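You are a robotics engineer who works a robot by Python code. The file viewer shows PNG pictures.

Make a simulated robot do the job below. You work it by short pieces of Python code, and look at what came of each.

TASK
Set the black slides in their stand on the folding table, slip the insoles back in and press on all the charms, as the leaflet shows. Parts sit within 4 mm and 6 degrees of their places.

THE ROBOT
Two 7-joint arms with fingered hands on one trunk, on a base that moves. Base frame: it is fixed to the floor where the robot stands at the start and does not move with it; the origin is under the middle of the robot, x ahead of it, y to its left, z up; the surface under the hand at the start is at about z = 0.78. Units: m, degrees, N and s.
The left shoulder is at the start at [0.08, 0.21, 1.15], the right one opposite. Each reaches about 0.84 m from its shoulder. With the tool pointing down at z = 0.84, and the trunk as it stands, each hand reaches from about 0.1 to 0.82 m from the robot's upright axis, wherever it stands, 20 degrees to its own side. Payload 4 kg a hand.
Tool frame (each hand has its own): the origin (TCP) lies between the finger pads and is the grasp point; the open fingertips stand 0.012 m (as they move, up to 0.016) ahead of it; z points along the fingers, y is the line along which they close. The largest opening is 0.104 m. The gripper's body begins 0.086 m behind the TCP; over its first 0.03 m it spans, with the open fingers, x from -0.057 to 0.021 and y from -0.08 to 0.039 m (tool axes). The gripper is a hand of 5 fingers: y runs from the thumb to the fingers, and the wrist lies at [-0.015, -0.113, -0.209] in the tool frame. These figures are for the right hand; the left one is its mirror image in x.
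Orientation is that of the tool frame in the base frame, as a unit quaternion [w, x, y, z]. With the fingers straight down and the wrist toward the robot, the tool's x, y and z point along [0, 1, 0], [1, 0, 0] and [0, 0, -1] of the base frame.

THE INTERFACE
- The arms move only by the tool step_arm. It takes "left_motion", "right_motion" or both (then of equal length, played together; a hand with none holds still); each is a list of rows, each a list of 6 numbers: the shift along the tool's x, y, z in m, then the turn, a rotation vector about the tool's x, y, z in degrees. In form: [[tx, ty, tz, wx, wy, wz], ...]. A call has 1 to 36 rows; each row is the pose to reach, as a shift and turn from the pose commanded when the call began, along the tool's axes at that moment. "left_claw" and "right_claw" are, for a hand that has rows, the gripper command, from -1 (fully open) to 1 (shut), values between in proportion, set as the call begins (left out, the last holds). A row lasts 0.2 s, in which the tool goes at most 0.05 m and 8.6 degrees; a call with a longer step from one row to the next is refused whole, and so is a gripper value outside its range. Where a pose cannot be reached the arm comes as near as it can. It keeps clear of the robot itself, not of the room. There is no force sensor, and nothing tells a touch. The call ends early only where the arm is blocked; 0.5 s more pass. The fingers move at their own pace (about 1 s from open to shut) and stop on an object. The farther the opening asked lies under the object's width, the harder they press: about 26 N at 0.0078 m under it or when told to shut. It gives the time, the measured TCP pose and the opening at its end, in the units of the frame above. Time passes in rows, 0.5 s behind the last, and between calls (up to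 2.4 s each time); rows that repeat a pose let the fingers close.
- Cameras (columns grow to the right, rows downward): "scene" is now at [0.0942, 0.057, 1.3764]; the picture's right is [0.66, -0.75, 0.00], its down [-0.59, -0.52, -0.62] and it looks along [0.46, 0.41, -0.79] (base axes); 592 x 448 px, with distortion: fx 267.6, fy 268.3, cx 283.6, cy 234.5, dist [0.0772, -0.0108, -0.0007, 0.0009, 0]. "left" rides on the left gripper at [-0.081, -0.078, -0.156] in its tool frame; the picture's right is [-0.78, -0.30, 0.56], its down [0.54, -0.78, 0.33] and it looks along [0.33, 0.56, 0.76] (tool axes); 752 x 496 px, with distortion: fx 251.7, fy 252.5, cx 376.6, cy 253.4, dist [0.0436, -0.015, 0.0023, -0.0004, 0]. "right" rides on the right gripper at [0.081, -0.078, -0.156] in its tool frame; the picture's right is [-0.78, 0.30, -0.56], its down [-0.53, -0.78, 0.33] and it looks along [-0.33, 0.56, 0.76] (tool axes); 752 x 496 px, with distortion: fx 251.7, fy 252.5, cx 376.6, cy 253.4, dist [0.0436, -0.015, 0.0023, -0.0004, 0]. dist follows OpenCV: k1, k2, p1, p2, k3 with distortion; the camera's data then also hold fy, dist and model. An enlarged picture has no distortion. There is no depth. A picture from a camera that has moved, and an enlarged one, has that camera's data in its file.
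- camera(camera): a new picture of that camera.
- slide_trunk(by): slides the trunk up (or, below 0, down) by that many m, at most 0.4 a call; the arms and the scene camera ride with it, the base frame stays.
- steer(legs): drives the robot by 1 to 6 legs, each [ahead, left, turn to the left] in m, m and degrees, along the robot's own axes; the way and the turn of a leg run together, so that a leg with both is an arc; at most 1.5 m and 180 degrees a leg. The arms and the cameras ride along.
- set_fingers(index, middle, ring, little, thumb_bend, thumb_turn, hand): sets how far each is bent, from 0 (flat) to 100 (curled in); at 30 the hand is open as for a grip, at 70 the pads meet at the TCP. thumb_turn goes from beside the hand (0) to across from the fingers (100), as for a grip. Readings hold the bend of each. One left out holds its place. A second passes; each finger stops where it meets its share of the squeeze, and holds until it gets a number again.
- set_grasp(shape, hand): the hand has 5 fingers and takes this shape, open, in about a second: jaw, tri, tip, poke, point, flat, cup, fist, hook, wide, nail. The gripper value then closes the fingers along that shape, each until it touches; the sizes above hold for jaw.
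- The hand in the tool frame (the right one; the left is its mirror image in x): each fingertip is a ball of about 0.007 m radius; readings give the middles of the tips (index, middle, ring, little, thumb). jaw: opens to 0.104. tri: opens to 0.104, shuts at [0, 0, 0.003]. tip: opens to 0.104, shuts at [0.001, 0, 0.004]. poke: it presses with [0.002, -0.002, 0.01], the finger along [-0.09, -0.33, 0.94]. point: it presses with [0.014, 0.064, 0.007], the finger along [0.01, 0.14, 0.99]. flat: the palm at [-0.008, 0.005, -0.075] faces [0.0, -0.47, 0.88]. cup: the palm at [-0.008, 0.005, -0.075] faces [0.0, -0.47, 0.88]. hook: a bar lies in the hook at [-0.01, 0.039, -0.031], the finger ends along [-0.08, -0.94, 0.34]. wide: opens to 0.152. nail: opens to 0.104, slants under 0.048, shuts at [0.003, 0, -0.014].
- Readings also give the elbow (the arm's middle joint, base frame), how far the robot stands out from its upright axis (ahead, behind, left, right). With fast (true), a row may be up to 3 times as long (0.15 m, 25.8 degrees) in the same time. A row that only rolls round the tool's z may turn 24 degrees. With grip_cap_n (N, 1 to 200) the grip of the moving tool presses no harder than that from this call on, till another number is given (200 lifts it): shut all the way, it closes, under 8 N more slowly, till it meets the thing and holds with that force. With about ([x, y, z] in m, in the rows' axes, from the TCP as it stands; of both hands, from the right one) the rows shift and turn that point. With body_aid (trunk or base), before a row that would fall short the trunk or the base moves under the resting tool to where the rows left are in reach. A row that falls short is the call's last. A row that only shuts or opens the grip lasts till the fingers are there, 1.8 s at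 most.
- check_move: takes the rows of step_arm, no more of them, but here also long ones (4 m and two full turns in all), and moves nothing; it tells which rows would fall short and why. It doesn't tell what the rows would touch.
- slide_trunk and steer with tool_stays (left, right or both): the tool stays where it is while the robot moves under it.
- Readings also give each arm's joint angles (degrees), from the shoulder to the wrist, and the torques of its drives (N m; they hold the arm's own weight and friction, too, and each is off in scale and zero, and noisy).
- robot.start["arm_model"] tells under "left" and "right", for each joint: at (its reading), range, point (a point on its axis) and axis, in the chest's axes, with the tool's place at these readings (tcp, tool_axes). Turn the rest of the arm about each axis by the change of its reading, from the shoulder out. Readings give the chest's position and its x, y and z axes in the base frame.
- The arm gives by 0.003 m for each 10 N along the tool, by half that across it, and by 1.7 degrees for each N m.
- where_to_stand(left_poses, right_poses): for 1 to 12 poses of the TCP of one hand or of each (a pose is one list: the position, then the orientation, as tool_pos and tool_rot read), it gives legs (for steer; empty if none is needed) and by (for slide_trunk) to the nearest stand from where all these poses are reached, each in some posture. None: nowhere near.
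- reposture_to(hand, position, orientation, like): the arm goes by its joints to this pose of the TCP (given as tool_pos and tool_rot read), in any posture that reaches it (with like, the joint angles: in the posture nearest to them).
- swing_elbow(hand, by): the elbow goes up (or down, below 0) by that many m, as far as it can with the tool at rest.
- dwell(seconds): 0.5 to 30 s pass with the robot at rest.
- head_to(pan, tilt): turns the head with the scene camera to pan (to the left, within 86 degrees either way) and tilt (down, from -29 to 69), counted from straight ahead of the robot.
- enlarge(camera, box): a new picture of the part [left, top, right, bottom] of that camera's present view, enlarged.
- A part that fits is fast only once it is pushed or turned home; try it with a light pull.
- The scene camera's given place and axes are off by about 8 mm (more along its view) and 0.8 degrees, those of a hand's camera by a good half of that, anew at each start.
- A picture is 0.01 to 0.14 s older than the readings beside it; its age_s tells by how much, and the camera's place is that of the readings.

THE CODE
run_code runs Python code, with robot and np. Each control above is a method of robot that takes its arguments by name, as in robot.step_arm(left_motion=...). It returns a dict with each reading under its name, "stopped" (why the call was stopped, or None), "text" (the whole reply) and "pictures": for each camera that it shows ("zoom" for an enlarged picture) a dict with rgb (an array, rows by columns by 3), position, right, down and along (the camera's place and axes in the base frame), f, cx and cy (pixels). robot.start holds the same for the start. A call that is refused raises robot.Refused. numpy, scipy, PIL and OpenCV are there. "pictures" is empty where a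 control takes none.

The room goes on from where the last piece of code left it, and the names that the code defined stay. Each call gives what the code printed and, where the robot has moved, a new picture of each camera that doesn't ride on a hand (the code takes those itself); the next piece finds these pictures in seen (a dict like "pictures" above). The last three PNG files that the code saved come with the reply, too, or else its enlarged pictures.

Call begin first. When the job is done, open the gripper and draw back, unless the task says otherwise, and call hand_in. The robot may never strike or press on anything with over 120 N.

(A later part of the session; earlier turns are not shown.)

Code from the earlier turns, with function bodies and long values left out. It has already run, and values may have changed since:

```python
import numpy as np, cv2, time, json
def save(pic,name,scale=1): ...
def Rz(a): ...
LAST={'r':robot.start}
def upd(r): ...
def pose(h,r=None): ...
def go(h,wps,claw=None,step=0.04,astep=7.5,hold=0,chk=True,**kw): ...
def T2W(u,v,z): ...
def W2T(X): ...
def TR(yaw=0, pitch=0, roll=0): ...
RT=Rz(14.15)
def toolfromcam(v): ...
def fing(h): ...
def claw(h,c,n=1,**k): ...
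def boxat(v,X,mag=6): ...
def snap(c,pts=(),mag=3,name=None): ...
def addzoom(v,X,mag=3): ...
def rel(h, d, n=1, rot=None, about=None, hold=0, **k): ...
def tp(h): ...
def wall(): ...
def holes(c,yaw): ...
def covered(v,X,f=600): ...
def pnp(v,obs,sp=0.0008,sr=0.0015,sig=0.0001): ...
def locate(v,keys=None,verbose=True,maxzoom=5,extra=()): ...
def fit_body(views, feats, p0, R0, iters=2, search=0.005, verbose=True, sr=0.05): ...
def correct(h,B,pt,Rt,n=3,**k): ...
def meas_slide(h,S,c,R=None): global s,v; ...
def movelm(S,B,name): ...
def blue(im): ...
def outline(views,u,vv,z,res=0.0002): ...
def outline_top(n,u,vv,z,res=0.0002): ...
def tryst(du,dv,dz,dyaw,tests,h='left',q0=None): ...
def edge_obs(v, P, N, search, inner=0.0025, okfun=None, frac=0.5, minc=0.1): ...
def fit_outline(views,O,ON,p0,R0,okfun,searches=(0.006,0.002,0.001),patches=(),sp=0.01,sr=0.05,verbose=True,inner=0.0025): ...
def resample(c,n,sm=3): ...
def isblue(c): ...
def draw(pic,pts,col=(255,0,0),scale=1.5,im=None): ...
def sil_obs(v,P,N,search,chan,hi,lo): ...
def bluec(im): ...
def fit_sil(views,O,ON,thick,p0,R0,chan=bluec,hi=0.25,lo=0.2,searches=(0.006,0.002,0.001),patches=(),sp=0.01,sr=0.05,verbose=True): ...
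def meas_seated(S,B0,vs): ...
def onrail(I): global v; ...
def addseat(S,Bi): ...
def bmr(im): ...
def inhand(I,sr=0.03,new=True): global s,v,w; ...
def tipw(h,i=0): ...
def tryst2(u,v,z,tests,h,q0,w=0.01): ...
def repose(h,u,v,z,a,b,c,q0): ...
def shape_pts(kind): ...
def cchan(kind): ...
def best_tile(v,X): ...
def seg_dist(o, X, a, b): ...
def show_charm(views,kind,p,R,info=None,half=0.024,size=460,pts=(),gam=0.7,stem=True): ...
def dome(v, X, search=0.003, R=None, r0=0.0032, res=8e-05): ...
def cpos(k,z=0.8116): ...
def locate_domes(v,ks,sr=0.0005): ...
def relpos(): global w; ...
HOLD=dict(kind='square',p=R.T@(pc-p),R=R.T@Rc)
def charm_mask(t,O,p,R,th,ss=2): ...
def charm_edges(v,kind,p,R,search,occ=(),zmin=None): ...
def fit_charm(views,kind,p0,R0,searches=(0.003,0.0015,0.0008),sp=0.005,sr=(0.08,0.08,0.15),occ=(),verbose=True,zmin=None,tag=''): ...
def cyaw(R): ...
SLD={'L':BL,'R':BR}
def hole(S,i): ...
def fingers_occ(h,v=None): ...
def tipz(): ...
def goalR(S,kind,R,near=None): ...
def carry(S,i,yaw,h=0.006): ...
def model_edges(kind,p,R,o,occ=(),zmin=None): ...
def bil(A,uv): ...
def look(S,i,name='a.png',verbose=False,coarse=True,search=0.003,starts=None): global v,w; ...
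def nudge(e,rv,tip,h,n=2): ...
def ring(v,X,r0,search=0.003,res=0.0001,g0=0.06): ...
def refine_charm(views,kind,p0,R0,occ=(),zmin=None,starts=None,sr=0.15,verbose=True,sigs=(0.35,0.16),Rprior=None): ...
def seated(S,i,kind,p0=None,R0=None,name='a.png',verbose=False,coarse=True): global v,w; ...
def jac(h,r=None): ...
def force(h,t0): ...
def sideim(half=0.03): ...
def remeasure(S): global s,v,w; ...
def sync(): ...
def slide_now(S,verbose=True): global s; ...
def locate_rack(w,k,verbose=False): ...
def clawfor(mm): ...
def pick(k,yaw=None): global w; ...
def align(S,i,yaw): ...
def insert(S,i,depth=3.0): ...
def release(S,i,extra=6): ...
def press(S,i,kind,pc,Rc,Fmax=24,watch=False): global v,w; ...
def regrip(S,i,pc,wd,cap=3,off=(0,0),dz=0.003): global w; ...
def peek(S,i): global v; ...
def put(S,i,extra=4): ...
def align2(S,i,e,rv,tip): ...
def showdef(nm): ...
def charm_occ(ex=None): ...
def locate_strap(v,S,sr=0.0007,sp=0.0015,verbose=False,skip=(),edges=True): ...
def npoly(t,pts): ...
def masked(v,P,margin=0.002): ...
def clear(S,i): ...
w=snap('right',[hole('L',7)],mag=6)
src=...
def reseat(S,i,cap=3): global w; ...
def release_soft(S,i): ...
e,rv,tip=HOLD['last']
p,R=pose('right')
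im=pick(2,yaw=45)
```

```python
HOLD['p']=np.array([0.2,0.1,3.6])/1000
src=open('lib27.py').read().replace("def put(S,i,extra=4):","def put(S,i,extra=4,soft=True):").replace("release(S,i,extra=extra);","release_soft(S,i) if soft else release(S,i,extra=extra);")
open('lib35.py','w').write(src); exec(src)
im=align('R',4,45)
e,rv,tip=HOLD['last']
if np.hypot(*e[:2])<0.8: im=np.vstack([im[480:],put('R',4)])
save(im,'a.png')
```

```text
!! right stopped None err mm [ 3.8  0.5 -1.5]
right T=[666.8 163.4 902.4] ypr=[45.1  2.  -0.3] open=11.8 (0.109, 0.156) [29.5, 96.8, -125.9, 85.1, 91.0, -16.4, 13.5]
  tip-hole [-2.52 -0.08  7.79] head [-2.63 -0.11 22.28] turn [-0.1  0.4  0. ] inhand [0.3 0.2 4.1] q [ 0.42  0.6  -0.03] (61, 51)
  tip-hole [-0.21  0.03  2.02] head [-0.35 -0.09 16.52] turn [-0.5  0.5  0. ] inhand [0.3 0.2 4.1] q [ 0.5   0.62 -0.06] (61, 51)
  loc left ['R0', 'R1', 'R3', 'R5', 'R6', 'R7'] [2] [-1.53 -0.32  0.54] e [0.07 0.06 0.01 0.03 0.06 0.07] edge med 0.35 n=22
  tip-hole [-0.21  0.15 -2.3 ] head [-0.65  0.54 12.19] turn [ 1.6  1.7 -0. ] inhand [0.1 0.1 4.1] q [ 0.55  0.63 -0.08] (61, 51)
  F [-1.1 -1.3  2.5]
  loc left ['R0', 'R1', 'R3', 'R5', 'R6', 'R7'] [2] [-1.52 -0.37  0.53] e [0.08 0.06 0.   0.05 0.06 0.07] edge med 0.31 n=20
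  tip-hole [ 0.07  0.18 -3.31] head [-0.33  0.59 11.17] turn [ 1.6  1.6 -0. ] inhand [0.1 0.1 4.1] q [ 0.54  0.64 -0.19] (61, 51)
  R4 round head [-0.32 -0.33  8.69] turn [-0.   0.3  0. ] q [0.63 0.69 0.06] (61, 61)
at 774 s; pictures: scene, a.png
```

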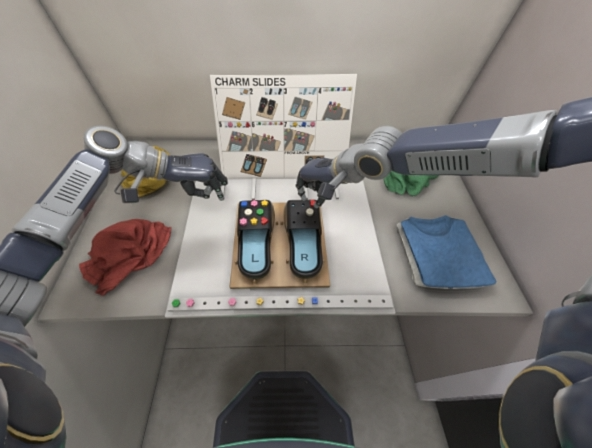

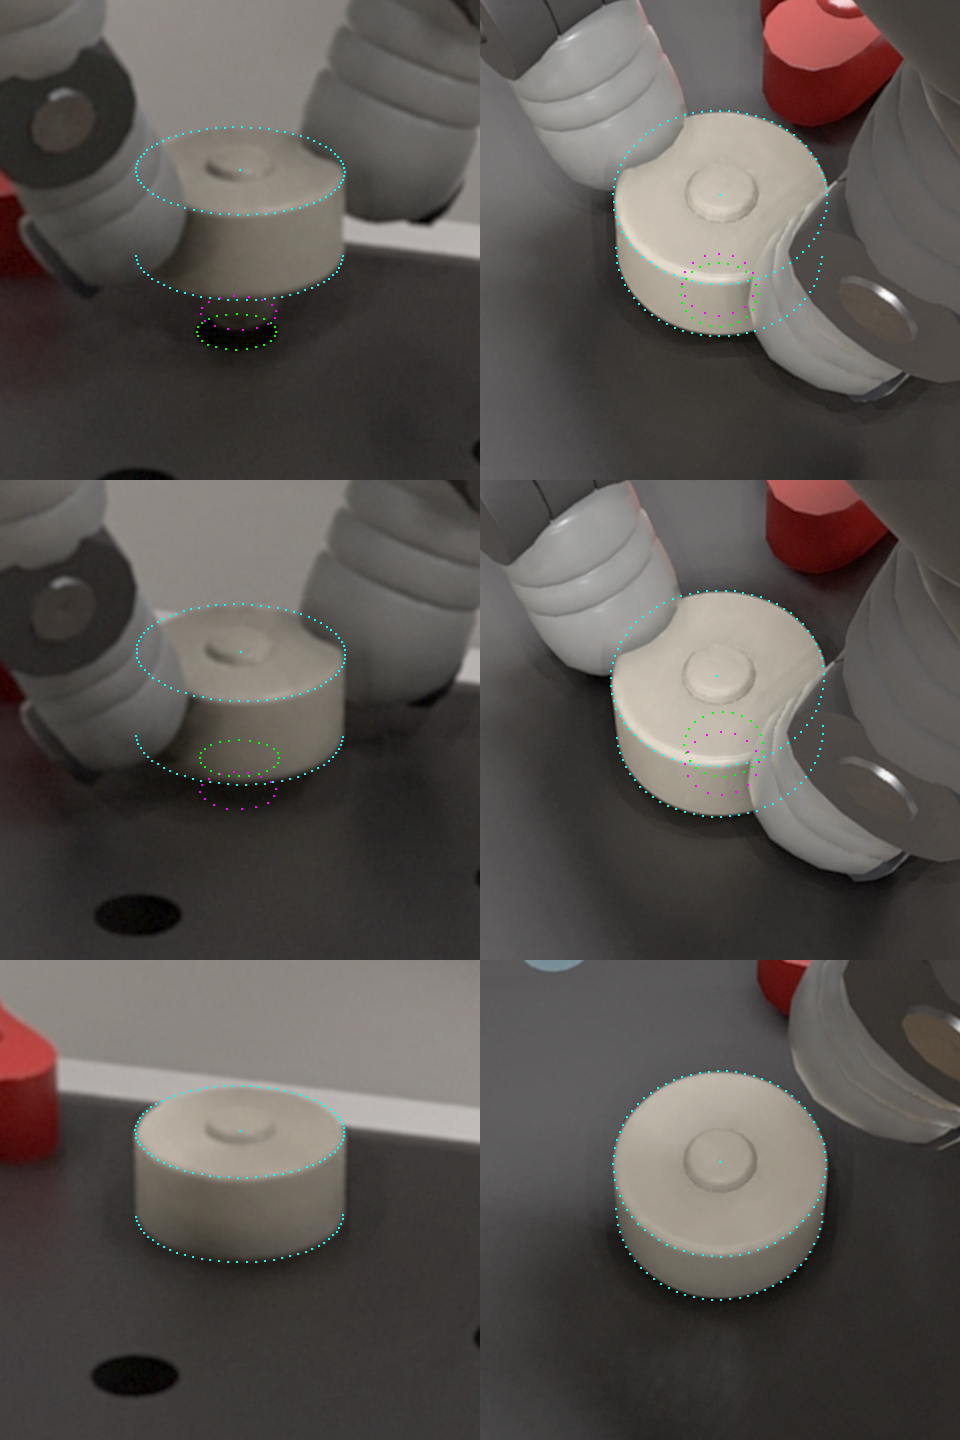

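```python
press('R',4,'round',HOLD['pc'],HOLD['Rc']); save(HOLD['im'],'b.png')
p,R=pose('right'); go('right',[(np.r_[p[:2],0.935],R,0.03),(T2W(0.56,0.30,0.935),TR(10),0.03)],hold=1); print(LAST['r']['right_joint angles'],W2T(LAST['r']['right_elbow']).round(3),wall())
upd(robot.swing_elbow(hand='right',by=-0.11)); print(LAST['r']['right_joint angles'],W2T(LAST['r']['right_elbow']).round(3),wall(),tp('right'))
im=pick(9); save(im,'a.png')
slide_now('L'); slide_now('R')
```

```text
press ['3N@1.3,0.5,-2.3', '11N@1.6,0.4,-0.8', '15N@2.3,-0.3,-1.8', '22N@0.7,0.5,-1.3', '26N@0.9,0.7,-1.4'] tip [ 0.9  0.7 -1.4]
  R4 round head [0.02 0.04 8.86] turn [ 0.2  0.  -0. ] q [0.63 0.72 0.03] (61, 60)
!! right stopped None err mm [-2.5  2.2 -1.7]
[4.0, 92.8, -112.0, 100.0, 49.0, -69.5, 100.6] [ 0.492 -0.01   1.259] (0.108, 0.292)
[8.8, 74.3, -95.5, 100.2, 36.6, -83.2, 85.5] [ 0.476 -0.034  1.152] (0.107, 0.276) right T=[558.5 302.2 933.7] ypr=[10.  -0.1  0.1] open=0.2
!! right stopped None err mm [2.4 1.6 1.3]
 over 9 star (0.108, 0.198) [24.4, 62.0, -121.8, 118.9, 14.0, -91.1, 109.2]
  to go [ 1.5  0.6 -9.8] charm off its slot [-0.2  0.2] yaw -0.5 n 4 [64] inl 0.91
  to go [-1.8  0.5 -6.4] charm off its slot [-0.2  0.2] yaw -0.5 n 4 [60] inl 0.90
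  to go [ 1.3  0.1 -0.3] charm off its slot [-0.3  0.1] yaw -0.8 n 4 [67] inl 0.82
  to go [ 0.5 -0.8 -0.2] charm off its slot [-0.3  0.2] yaw -0.5 n 4 [72] inl 0.88
right tip 0.0095 [67.0, 99.0, 100.0, 100.0, 66.0, 100.0] [  1.2  11.1   3.6  -9.5  -2.8 -54.7 -25.3  -5.9 -61.7 -36.9  -7.3 -68.1   0.  -13.8   2.8]
  held [-5.8 -0.4  3. ] yaw 0.5 inl 0.97 [34]
slide L [669.74 314.17] yaw 1.87 n=8 maxerr 0.34
slide R [669.41 180.63] yaw -0.24 n=8 maxerr 0.19
at 800 s; pictures: scene, b.png, a.png
```

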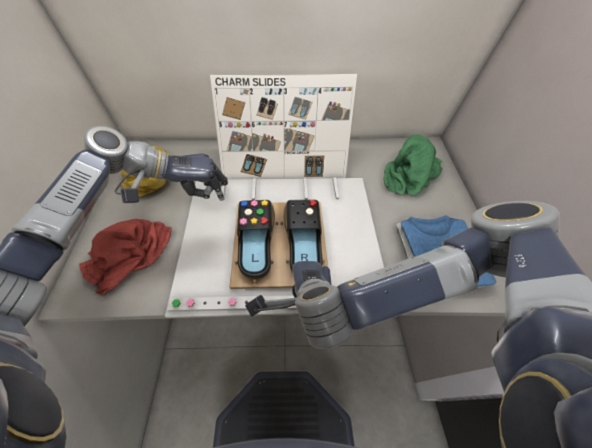

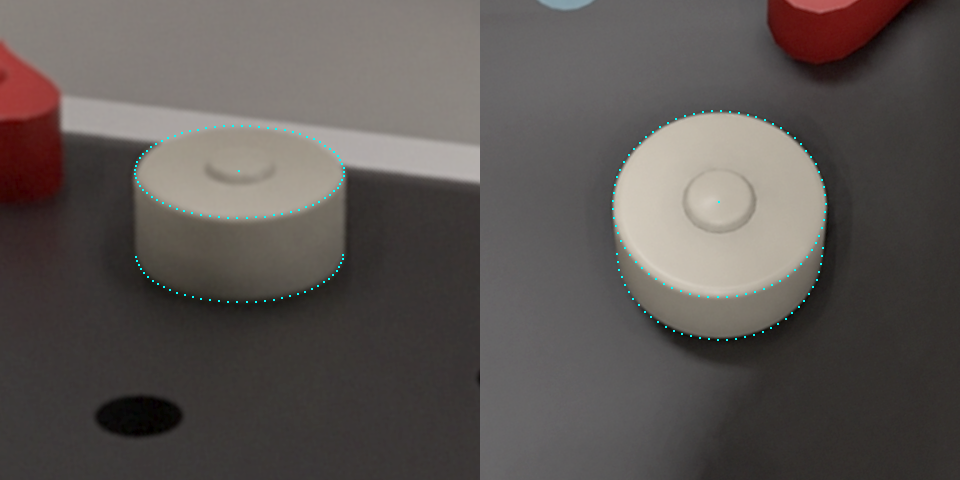

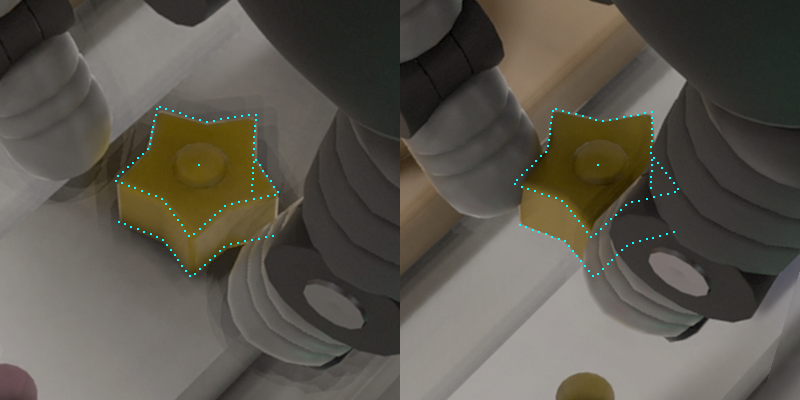

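```python
im=align('R',1,18)
e,rv,tip=HOLD['last']
if np.hypot(*e[:2])<0.8: im=np.vstack([im[480:],put('R',1)])
save(im,'a.png')
```

```text
!! right stopped None err mm [ 3.1 -1.5  3. ]
right T=[697.6 188.5 899.3] ypr=[16.9  1.1  1. ] open=7.5 (0.108, 0.174) [27.7, 76.6, -100.6, 82.5, 47.6, -50.7, 54.2]
  tip-hole [-1.19  2.11  5.87] head [-0.24  1.34 20.32] turn [-3.  -3.8  1.4] inhand [-5.6 -0.5  3. ] q [0.53 0.52 0.11] (51, 41)
  tip-hole [-0.44  0.18  3.43] head [ 0.38  0.25 17.91] turn [ 0.3 -3.2  1.9] inhand [-5.9  0.1  3.6] q [ 0.49  0.5  -0.26] (52, 41)
  tip-hole [-0.18  0.45  1.74] head [-0.09  0.67 16.24] turn [ 0.9 -0.3  1.8] inhand [-5.9  0.1  3.7] q [ 0.49  0.5  -0.24] (52, 41)
  tip-hole [-0.6  -0.08 -2.62] head [-0.48  0.45 11.87] turn [ 2.1 -0.4  1.8] inhand [-5.6  0.2  3.5] q [ 0.54  0.52 -0.23] (52, 41)
  F [-0.8 -0.3  2.2]
  R1 star head [-0.36 -0.27  8.71] turn [ 2.1  0.8 -7. ] q [0.6  0.57 0.  ] (52, 42)
at 812 s; pictures: scene, a.png
```

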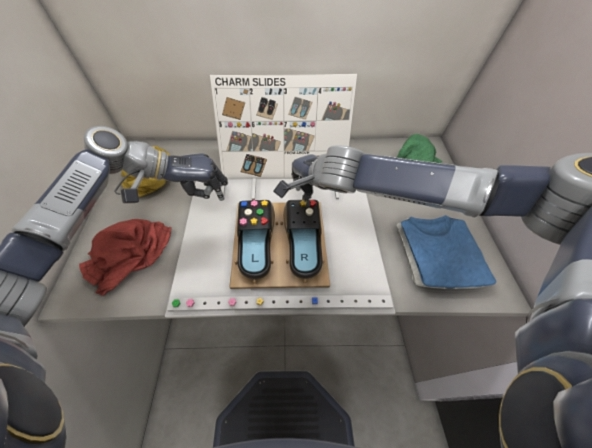

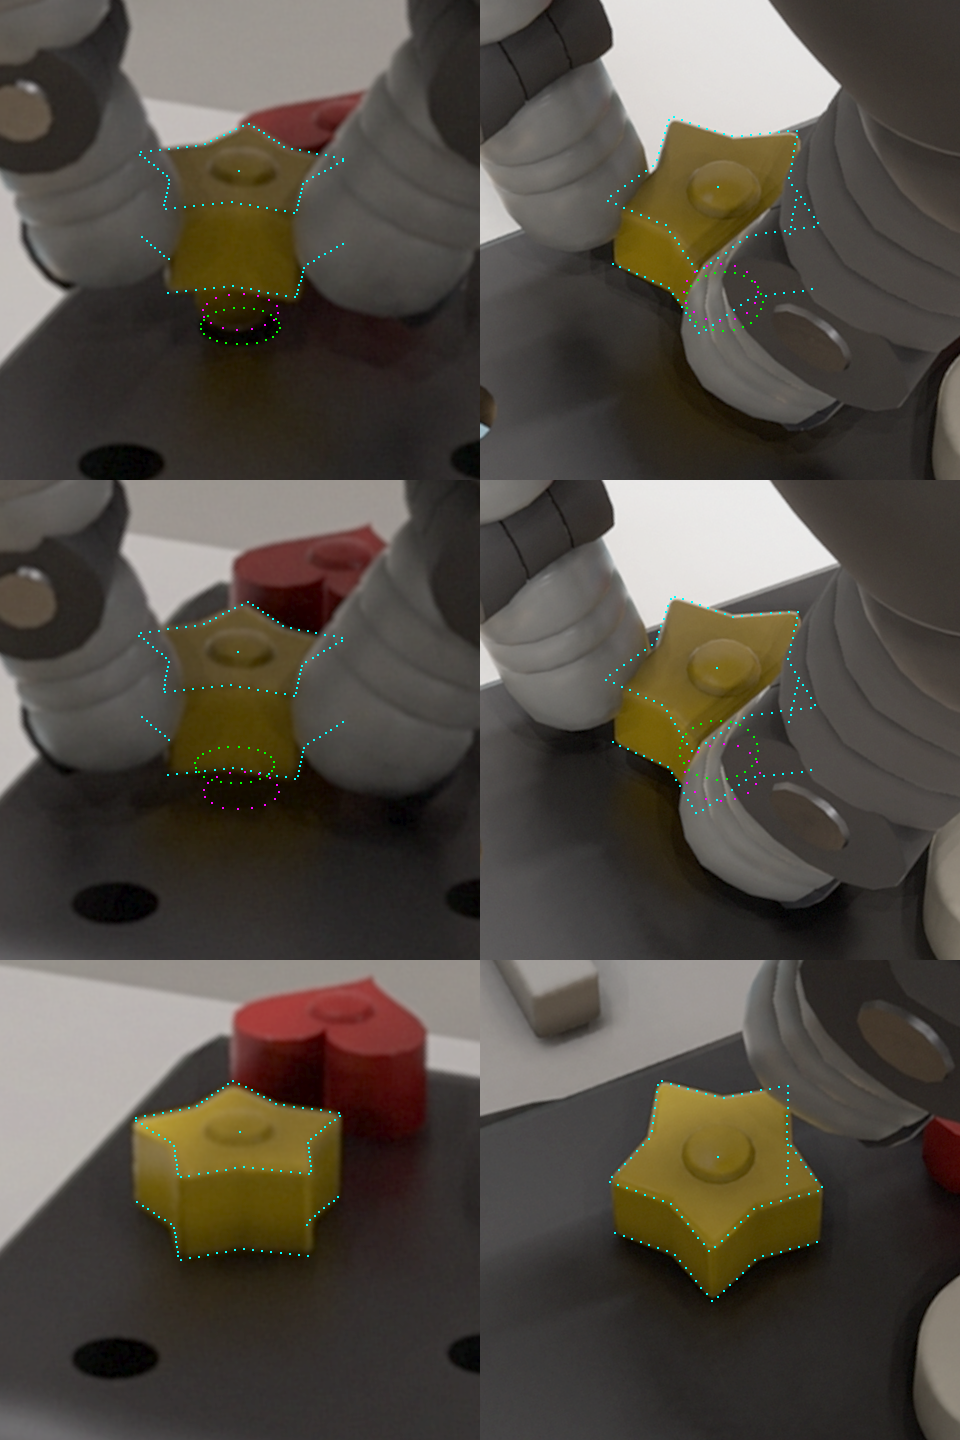

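```python
claw('right',clawfor(18),n=3,grip_cap_n=200); fing('right')
im=reseat('R',1); e,rv,tip=HOLD['last']
if np.hypot(*e[:2])<1 and e[2]<-2: release('R',1,extra=2); im=np.vstack([im,HOLD['im']])
save(im,'a.png')
```

```text
right tip 0.0179 [63.0, 93.0, 95.0, 96.0, 64.0, 100.0] [  0.2  16.3   3.8  -9.1  -3.8 -46.7 -25.   -6.8 -55.4 -35.6  -7.8 -61.6  -0.3 -16.4   3.4]
  regrip [ 1.1 -0.7 -4. ]
right tip 0.0071 [66.0, 96.0, 98.0, 99.0, 67.0, 100.0] [  0.9  10.9   4.1  -8.5  -3.2 -53.6 -25.7  -6.6 -59.4 -36.4  -7.1 -66.5  -0.3 -12.7   3.3]
  tip-hole [-0.04 -0.25 -5.56] head [ 0.45 -0.03  8.93] turn [ 0.7 -2.  -7.9] inhand [-7.3  0.7  6.5] q [0.48 0.55 0.17] (52, 41)
  tip-hole [-0.34 -0.54 -5.61] head [ 0.43 -0.38  8.87] turn [ 0.5 -3.1 -5.3] inhand [-7.3  1.1  6.4] q [ 0.45  0.52 -0.03] (52, 41)
  loc right ['R0', 'R3', 'R5', 'R6'] [4] [-1.79  0.04  0.76] e [0.19 0.13 0.09 0.1 ] edge med 0.33 n=22
  tip-hole [ 0.25 -0.93 -5.92] head [ 0.7  -0.87  8.57] turn [ 0.2 -1.8 -3. ] inhand [-7.3  1.6  7.3] q [0.45 0.55 0.17] (52, 41)
  R1 star head [ 0.27 -0.36  8.61] turn [ 1.9  0.5 -2.7] q [0.57 0.59 0.06] (52, 42)
at 823 s; pictures: scene, a.png
```

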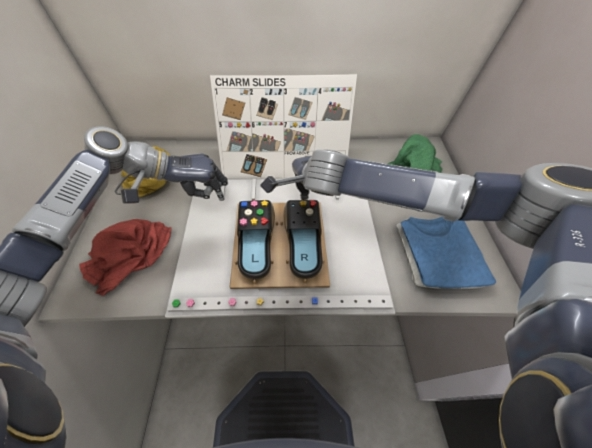

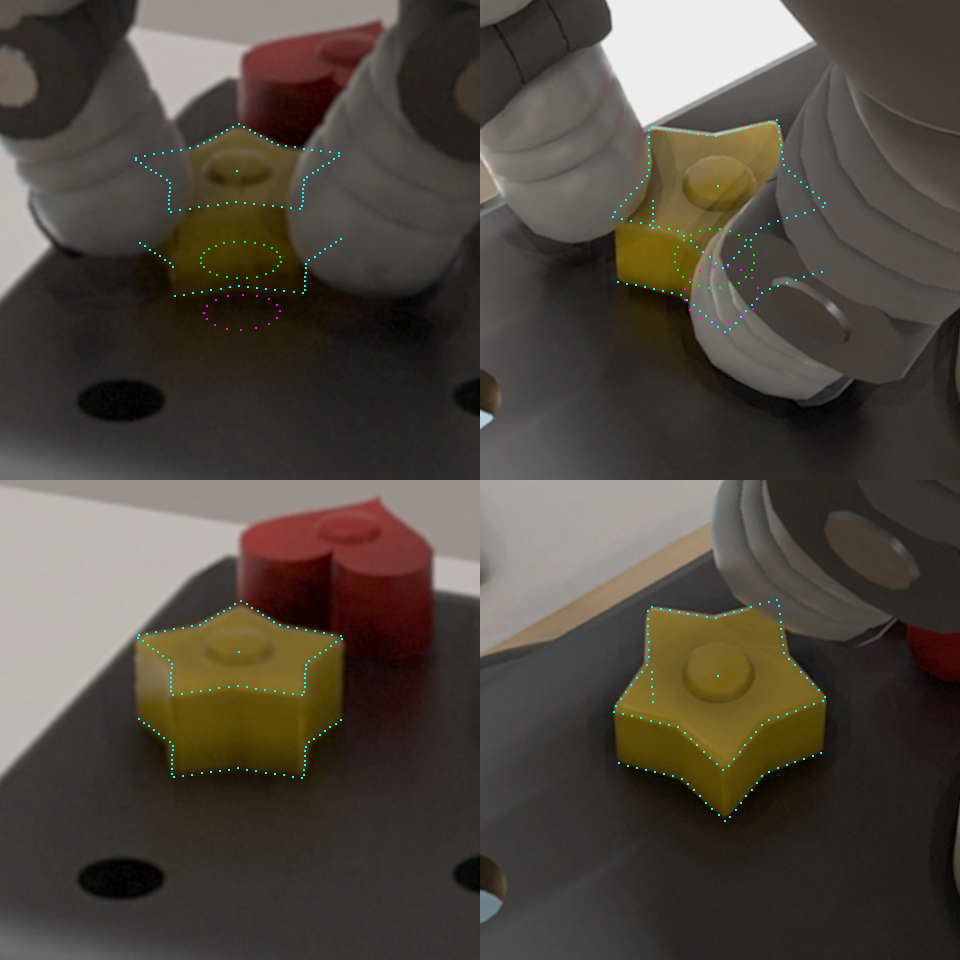

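```python
press('R',1,'star',HOLD['pc'],HOLD['Rc']); save(HOLD['im'],'b.png')
p,R=pose('right'); go('right',[(np.r_[p[:2],0.93],R,0.03),(T2W(0.52,0.25,0.93),TR(5),0.03)],hold=1); print(LAST['r']['right_joint angles'],W2T(LAST['r']['right_elbow']).round(3),wall())
slide_now('L'); slide_now('R')
im=pick(0); save(im,'a.png')
```

```text
press ['6N@-0.4,2.2,-1.0', '12N@0.6,0.7,-2.2', '20N@0.1,1.8,-1.4', '24N@0.4,1.2,-1.8', '32N@0.2,1.4,-2.0'] tip [ 0.2  1.4 -2. ]
  R1 star head [0.05 0.05 8.79] turn [ 1.4 -0.2 -3.1] q [0.63 0.65 0.05] (52, 42)
[16.3, 70.4, -98.9, 112.6, 31.1, -91.5, 92.2] [ 0.458 -0.064  1.134] (0.107, 0.238)
slide L [669.88 314.19] yaw 1.88 n=8 maxerr 0.29
slide R [670.49 180.76] yaw 0.03 n=5 maxerr 0.18
 over 0 hex (0.107, 0.304) [-41.8, 65.2, -87.5, 57.9, 31.1, -87.6, 105.5]
  to go [ 1.   1.7 -7.9] charm off its slot [-0.1  1. ] yaw -0.4 n 0 [83] inl 0.84
  to go [ 0.4 -0.3 -5.3] charm off its slot [-0.8  1.8] yaw -0.8 n 0 [76] inl 0.75
  to go [-0.2 -0.1 -0.5] charm off its slot [-0.8  1.7] yaw -0.8 n 0 [75] inl 0.73
right tip 0.0121 [64.0, 100.0, 100.0, 100.0, 65.0, 100.0] [  0.8  12.5   4.   -9.1  -1.9 -59.  -24.8  -4.8 -65.8 -37.1  -5.5 -69.2  -0.1 -14.1   2.9]
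  held [-1.   1.4  5.6] yaw -0.5 inl 0.77 [44]
at 847 s; pictures: scene, b.png, a.png
```

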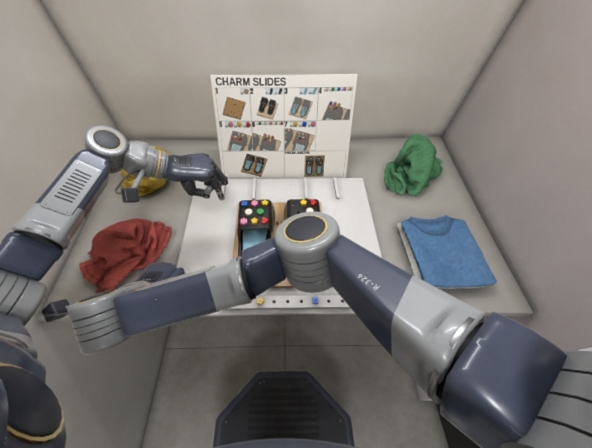

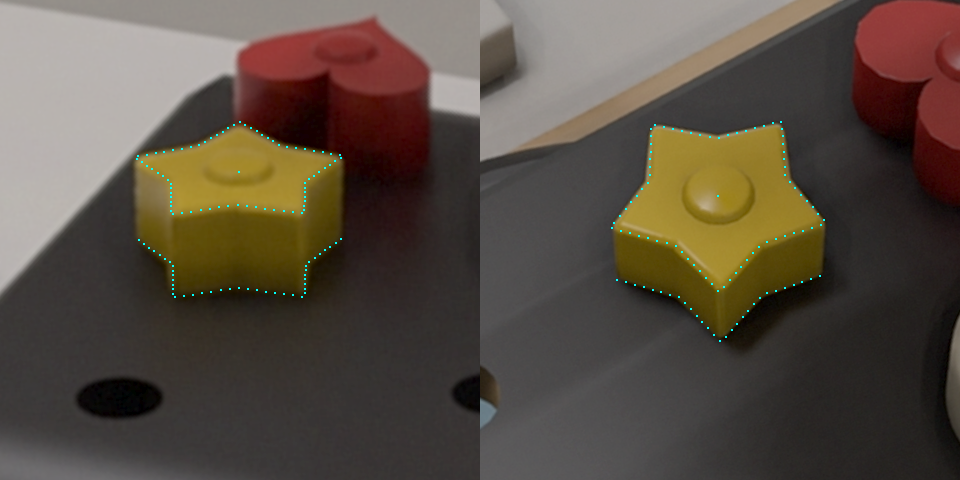

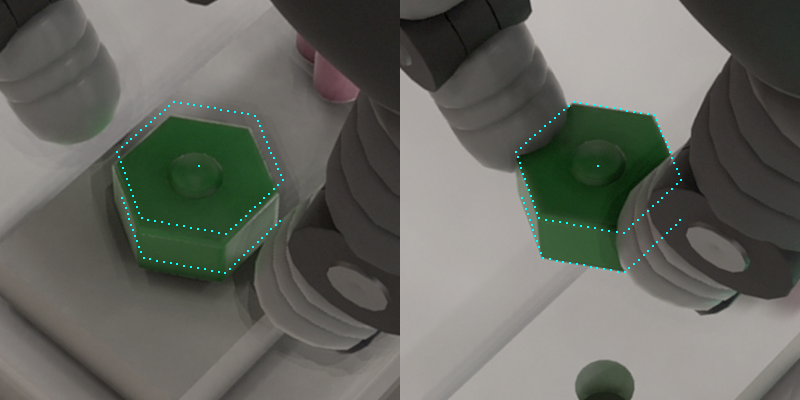

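```python
HOLD['p']=np.array([-0.2,0.4,4.2])/1000
p,R=pose('right'); go('right',[(np.r_[p[:2],0.91],R,0.03),(T2W(0.50,0.30,0.925),TR(10),0.03)])
im=align('R',3,30)
e,rv,tip=HOLD['last']
if np.hypot(*e[:2])<0.8: im=np.vstack([im[480:],put('R',3,extra=3,soft=False)])
save(im,'a.png')
```

```text
!! right stopped None err mm [-2.6 -0.9 -1.6]
!! right stopped None err mm [2.5 1.9 2.4]
right T=[668.9 196.5 903.9] ypr=[30.3  1.2  0.6] open=12.2 (0.109, 0.159) [31.6, 76.0, -101.0, 86.9, 53.5, -45.7, 38.9]
  tip-hole [-1.36  1.05  9.76] head [-1.09  1.2  24.25] turn [ 0.6 -1.1 -0. ] inhand [0.9 0.5 2.6] q [ 0.5   0.5  -0.27] (43, 21)
  tip-hole [-0.69 -0.05  1.73] head [-0.82  0.09 16.23] turn [0.6 0.5 0.4] inhand [0.8 0.7 3.7] q [ 0.48  0.51 -0.21] (43, 21)
  tip-hole [ 0.55 -0.26  2.17] head [ 0.37 -0.26 16.67] turn [-0.   0.7  0.1] inhand [1.  0.4 3.3] q [ 0.5   0.52 -0.35] (43, 21)
  tip-hole [-0.16  0.24 -3.08] head [-0.25  0.35 11.42] turn [0.5 0.4 0. ] inhand [0.8 0.7 3.8] q [ 0.52  0.52 -0.28] (43, 21)
  F [-1.6 -0.9  1.6]
  R3 hex head [-0.24  0.07  8.92] turn [ 0.6  1.3 -0.3] q [0.57 0.57 0.04] (43, 52)
at 860 s; pictures: scene, a.png
```

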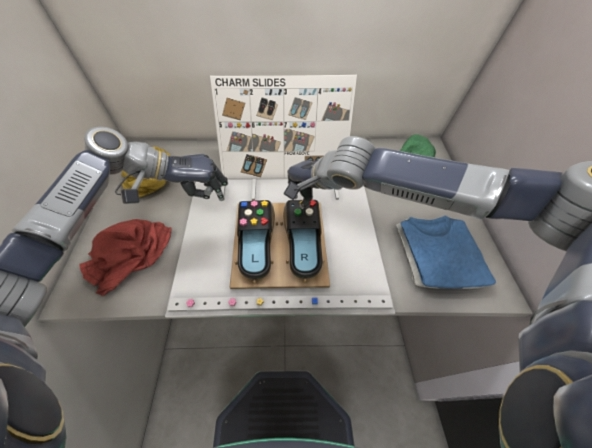

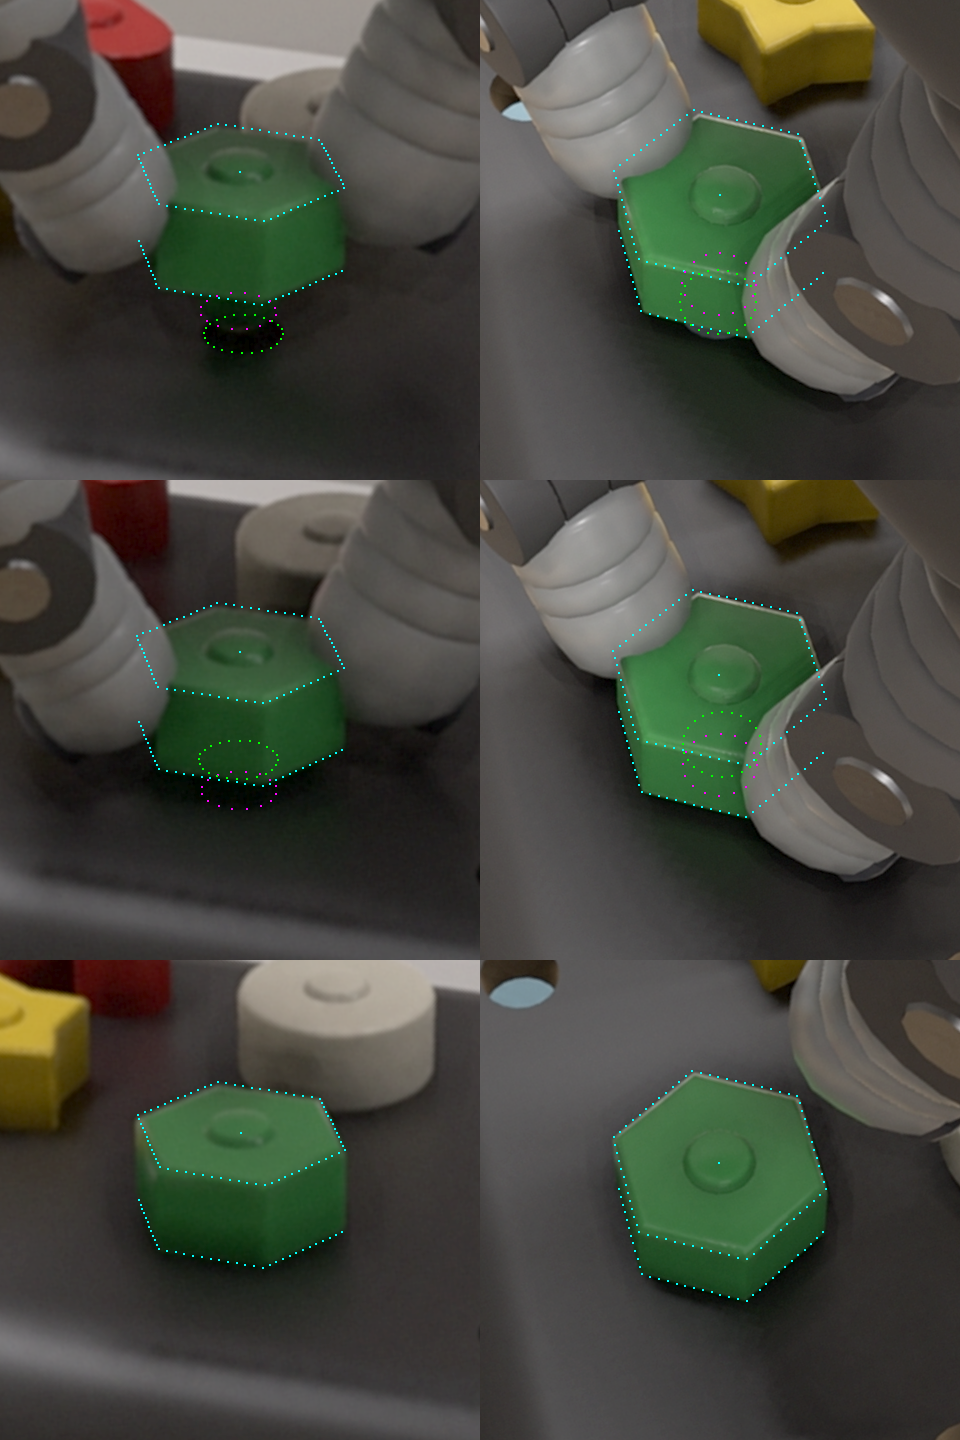

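```python
press('R',3,'hex',HOLD['pc'],HOLD['Rc']); save(HOLD['im'],'b.png')
p,R=pose('right'); go('right',[(np.r_[p[:2],0.93],R,0.03),(T2W(0.48,0.22,0.93),TR(5),0.03)],hold=1); print(LAST['r']['right_joint angles'],W2T(LAST['r']['right_elbow']).round(3),wall())
slide_now('L'); slide_now('R')
im=pick(4); save(im,'a.png')
```

```text
press ['6N@0.0,2.6,-0.6', '8N@-1.5,1.6,-1.1', '14N@0.5,2.1,0.1', '19N@0.1,2.6,-0.0', '24N@0.5,2.4,-1.2'] tip [ 0.5  2.4 -1.2]
  R3 hex head [-0.08  0.12  9.03] turn [ 0.4  0.6 -0.8] q [0.6  0.62 0.01] (43, 41)
!! right stopped None err mm [ 1.9  2.3 -1.7]
[22.8, 67.0, -103.2, 122.2, 26.4, -95.0, 94.2] [ 0.441 -0.097  1.118] (0.108, 0.208)
slide L [670.04 314.38] yaw 1.89 n=8 maxerr 0.33
slide R [670.85 181.07] yaw 0.01 n=7 maxerr 0.17
 over 4 flower (0.108, 0.317) [-13.4, 57.3, -97.2, 92.2, 22.0, -97.7, 108.3]
  to go [  2.4  -2.1 -12.2] charm off its slot [-0.1  0.3] yaw -0.2 n 4 [77] inl 0.79
  to go [-1.3 -1.9 -5.7] charm off its slot [-0.3  0.4] yaw 0.6 n 4 [69] inl 0.74
  to go [0.5 1.4 1.2] charm off its slot [-0.2  0.3] yaw 0.4 n 4 [72] inl 0.78
  to go [-1.2  0.7  0.7] charm off its slot [-0.4  0.4] yaw -0.3 n 4 [72] inl 0.67
right tip 0.0123 [65.0, 100.0, 100.0, 100.0, 65.0, 100.0] [  0.8  12.9   4.4  -8.3  -1.2 -58.3 -25.2  -5.1 -64.3 -36.9  -6.2 -69.9   0.1 -15.    2.9]
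  held [0.4 0.3 2.6] yaw 1.8 inl 0.74 [46]
at 884 s; pictures: scene, b.png, a.png
```

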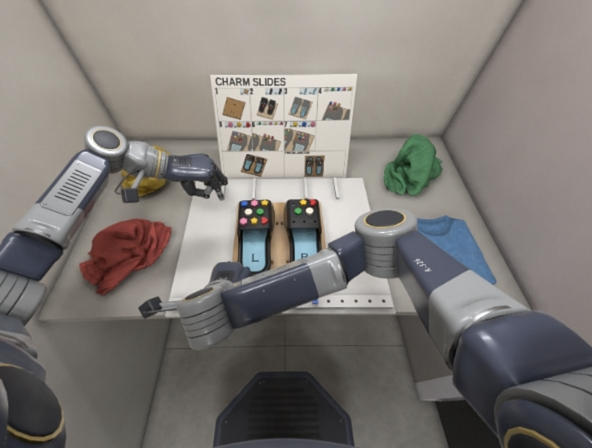

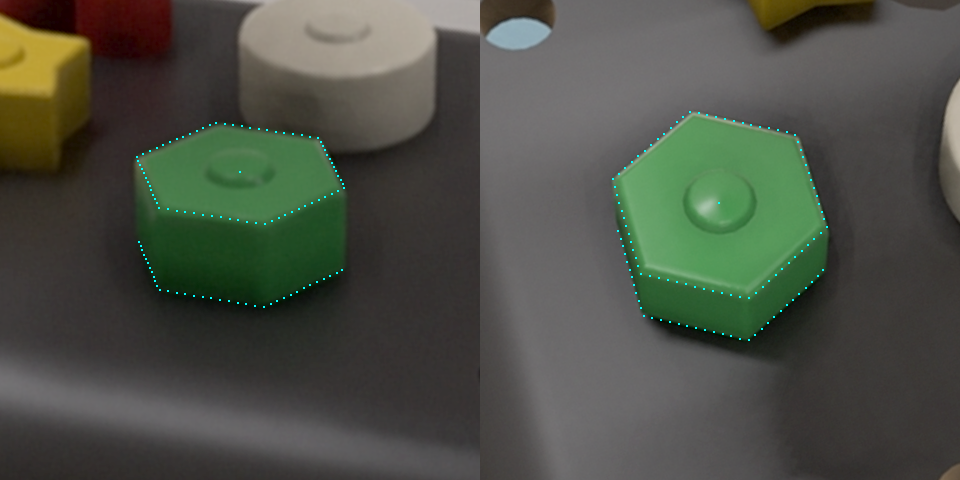

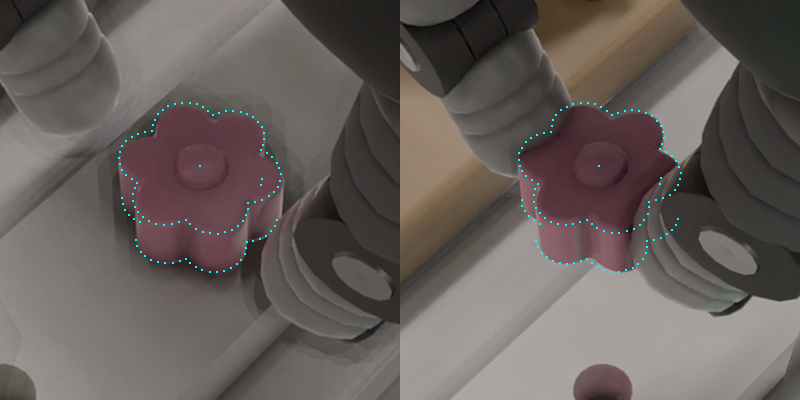

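```python
p,R=pose('right'); go('right',[(np.r_[p[:2],0.91],R,0.03),(T2W(0.52,0.25,0.925),TR(-5),0.03)])
im=align('R',0,-30)
e,rv,tip=HOLD['last']
if np.hypot(*e[:2])<0.8: im=np.vstack([im[480:],put('R',0,extra=3,soft=False)])
save(im,'a.png')
```

```text
right T=[699.8 205.3 900.2] ypr=[-31.7  -0.5  -0.2] open=12.2 (0.107, 0.277) [6.4, 68.7, -84.8, 69.1, 31.7, -90.0, 94.7]
  tip-hole [-1.7   0.27  8.77] head [-0.96 -0.06 23.25] turn [-1.2 -2.9  2.2] inhand [1.1 0.4 2.3] q [0.48 0.52 0.11] (32, 43)
  tip-hole [0.31 1.23 3.18] head [ 0.33  1.11 17.68] turn [-0.5 -0.1  0.5] inhand [ 1.5 -0.1  1.2] q [0.48 0.52 0.09] (32, 42)
  tip-hole [-0.47 -0.03  0.84] head [-0.47 -0.05 15.34] turn [-0.1 -0.   0.6] inhand [1.4 0.1 1.6] q [0.47 0.52 0.22] (32, 32)
  tip-hole [ 0.2   0.15 -2.09] head [ 0.33  0.18 12.41] turn [ 0.1 -0.5  0.5] inhand [ 1.6 -0.2  1. ] q [0.52 0.55 0.18] (33, 41)
  F [-0.9  0.4  0.6]
  tip-hole [ 0.17 -0.17 -3.  ] head [ 0.33 -0.07 11.5 ] turn [ 0.4 -0.6  0.5] inhand [ 1.6 -0.2  1. ] q [0.52 0.53 0.16] (33, 31)
  R0 flower head [ 0.31 -0.42  8.78] turn [ 1.  -0.  -1.4] q [0.65 0.63 0.07] (34, 33)
at 897 s; pictures: scene, a.png
```

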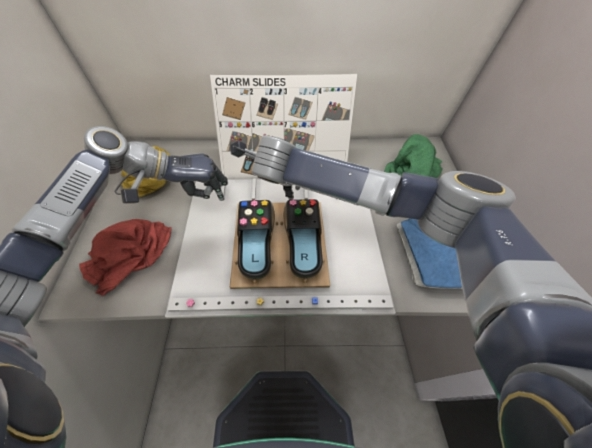

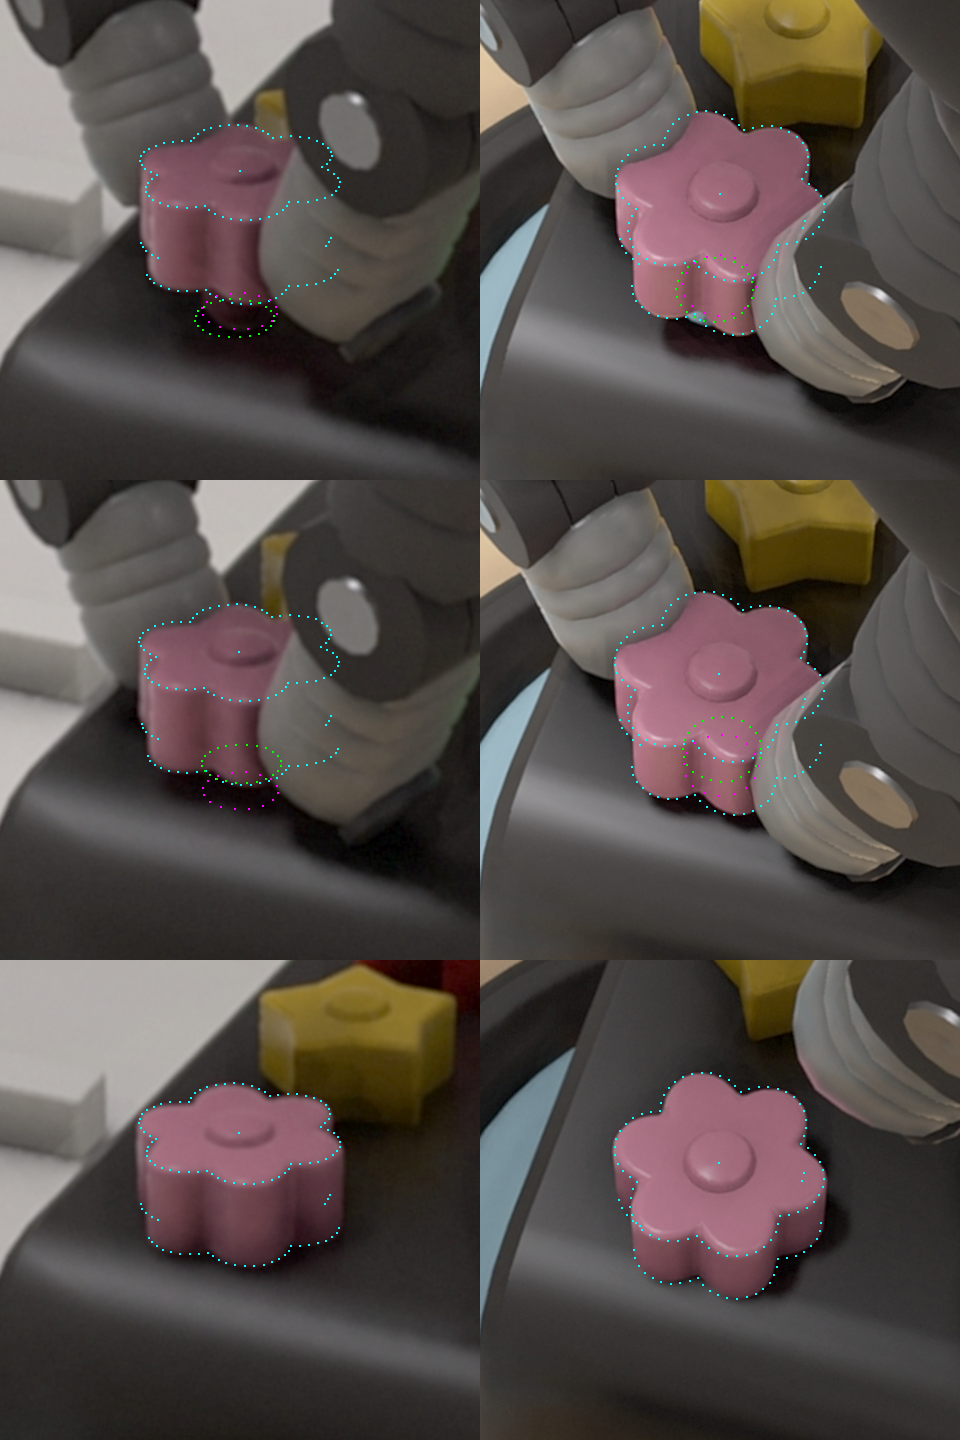

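```python
press('R',0,'flower',HOLD['pc'],HOLD['Rc']); save(HOLD['im'],'b.png')
p,R=pose('right'); go('right',[(np.r_[p[:2],0.93],R,0.03),(T2W(0.48,0.22,0.93),TR(5),0.03)],hold=1); print(LAST['r']['right_joint angles'],W2T(LAST['r']['right_elbow']).round(3),wall())
slide_now('L'); slide_now('R')
im=pick(1); save(im,'a.png')
```

```text
press ['5N@-0.9,0.7,-0.4', '13N@0.5,1.4,-1.6', '24N@1.5,2.0,-1.0', '28N@2.1,1.1,-0.6'] tip [ 2.1  1.1 -0.6]
  R0 flower head [-0.05  0.01  8.98] turn [ 0.9 -0.2 -1.5] q [ 0.67  0.65 -0.01] (34, 23)
!! right stopped None err mm [-0.6 -3.1 -1.2]
[23.9, 65.7, -103.0, 123.2, 25.6, -95.9, 92.6] [ 0.44  -0.099  1.114] (0.108, 0.205)
slide L [670.39 314.26] yaw 1.90 n=8 maxerr 0.34
slide R [672.43 180.85] yaw 0.02 n=8 maxerr 0.11
!! right stopped None err mm [-1.4  2.7 -0.5]
 over 1 flower (0.107, 0.305) [-35.4, 61.3, -86.4, 67.5, 26.1, -91.9, 105.4]
  to go [ -0.4   0.9 -10.9] charm off its slot [-0.   0.5] yaw -0.2 n 1 [78] inl 0.72
  to go [ 0.2  1.4 -6.3] charm off its slot [-0.3  0.3] yaw -0.2 n 1 [70] inl 0.74
  to go [-0.7 -1.1  0. ] charm off its slot [-0.4  0.4] yaw -0.0 n 1 [65] inl 0.82
  to go [-0.8  1.3 -0.2] charm off its slot [-0.4  0.5] yaw -0.2 n 1 [67] inl 0.79
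right tip 0.0126 [64.0, 100.0, 100.0, 100.0, 65.0, 100.0] [  1.3  14.5   4.1  -9.3  -1.9 -59.4 -24.3  -3.3 -66.2 -37.   -5.4 -71.2  -0.4 -14.5   2.2]
  held [0.3 1.3 3.6] yaw -0.7 inl 0.78 [51]
at 922 s; pictures: scene, b.png, a.png
```

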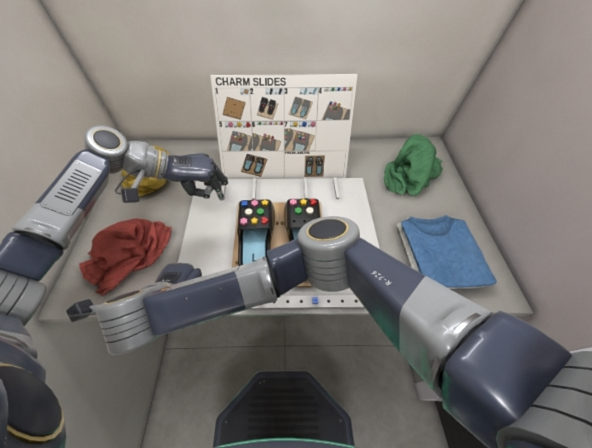

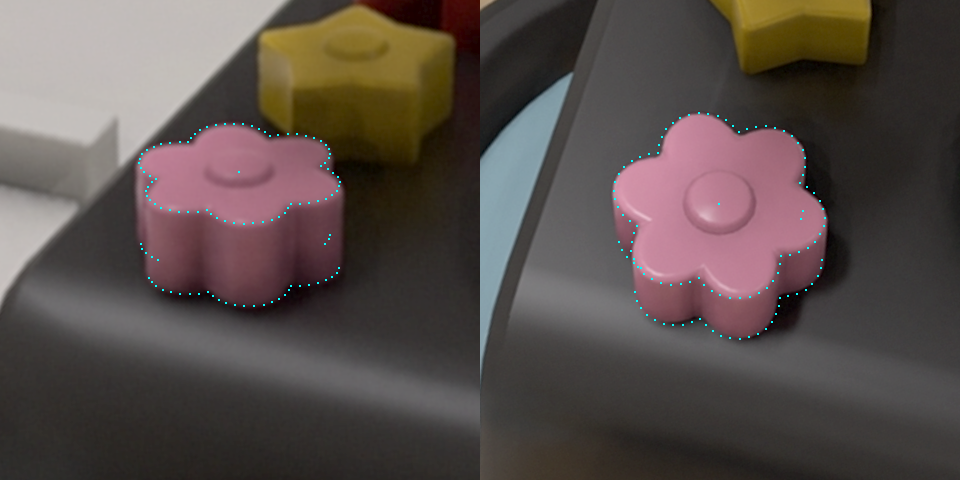

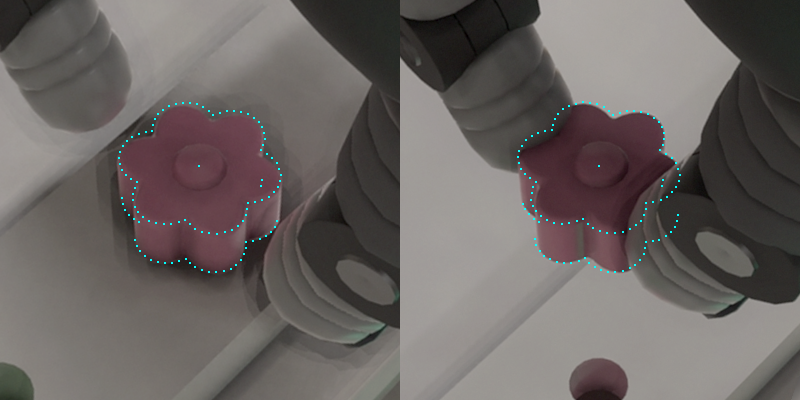

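```python
p,R=pose('right'); go('right',[(np.r_[p[:2],0.91],R,0.03),(T2W(0.50,0.25,0.925),TR(-5),0.03)])
im=align('R',7,-30)
e,rv,tip=HOLD['last']
if np.hypot(*e[:2])<0.8: im=np.vstack([im[480:],put('R',7,extra=3,soft=False)])
save(im,'a.png')
```

```text
!! right stopped None err mm [1.2 2.9 1.9]
right T=[641.6 153.4 899.3] ypr=[-30.    0.6   1. ] open=12.9 (0.108, 0.207) [22.7, 63.3, -90.3, 91.4, 25.8, -94.6, 97.1]
  tip-hole [-1.76  2.14  7.54] head [-1.65  1.84 22.04] turn [-1.2 -0.4  0.1] inhand [1.7 0.2 1.6] q [ 0.54  0.54 -0.03] (25, 65)
  tip-hole [-0.18 -1.25  2.61] head [-0.1  -1.24 17.11] turn [ 0.  -0.3  0.2] inhand [1.7 0.2 1.6] q [0.52 0.56 0.05] (25, 65)
  tip-hole [-0.09 -0.7   1.89] head [ 0.16 -0.74 16.39] turn [-0.2 -1.   0.5] inhand [1.6 0.4 1.9] q [0.5  0.55 0.05] (25, 65)
  tip-hole [-0.05  0.12  3.22] head [ 0.08  0.13 17.71] turn [ 0.  -0.5  0.4] inhand [1.5 0.4 2. ] q [0.52 0.54 0.17] (25, 65)
  tip-hole [ 0.33 -0.26 -2.77] head [ 0.33 -0.13 11.73] turn [0.5 0.  0.3] inhand [1.4 0.3 2.1] q [0.54 0.57 0.21] (25, 55)
  F [-0.9  0.3  1.2]
  R7 flower head [0.03 0.13 9.04] turn [ 0.6 -0.  -0.5] q [0.55 0.62 0.01] (25, 65)
at 935 s; pictures: scene, a.png
```

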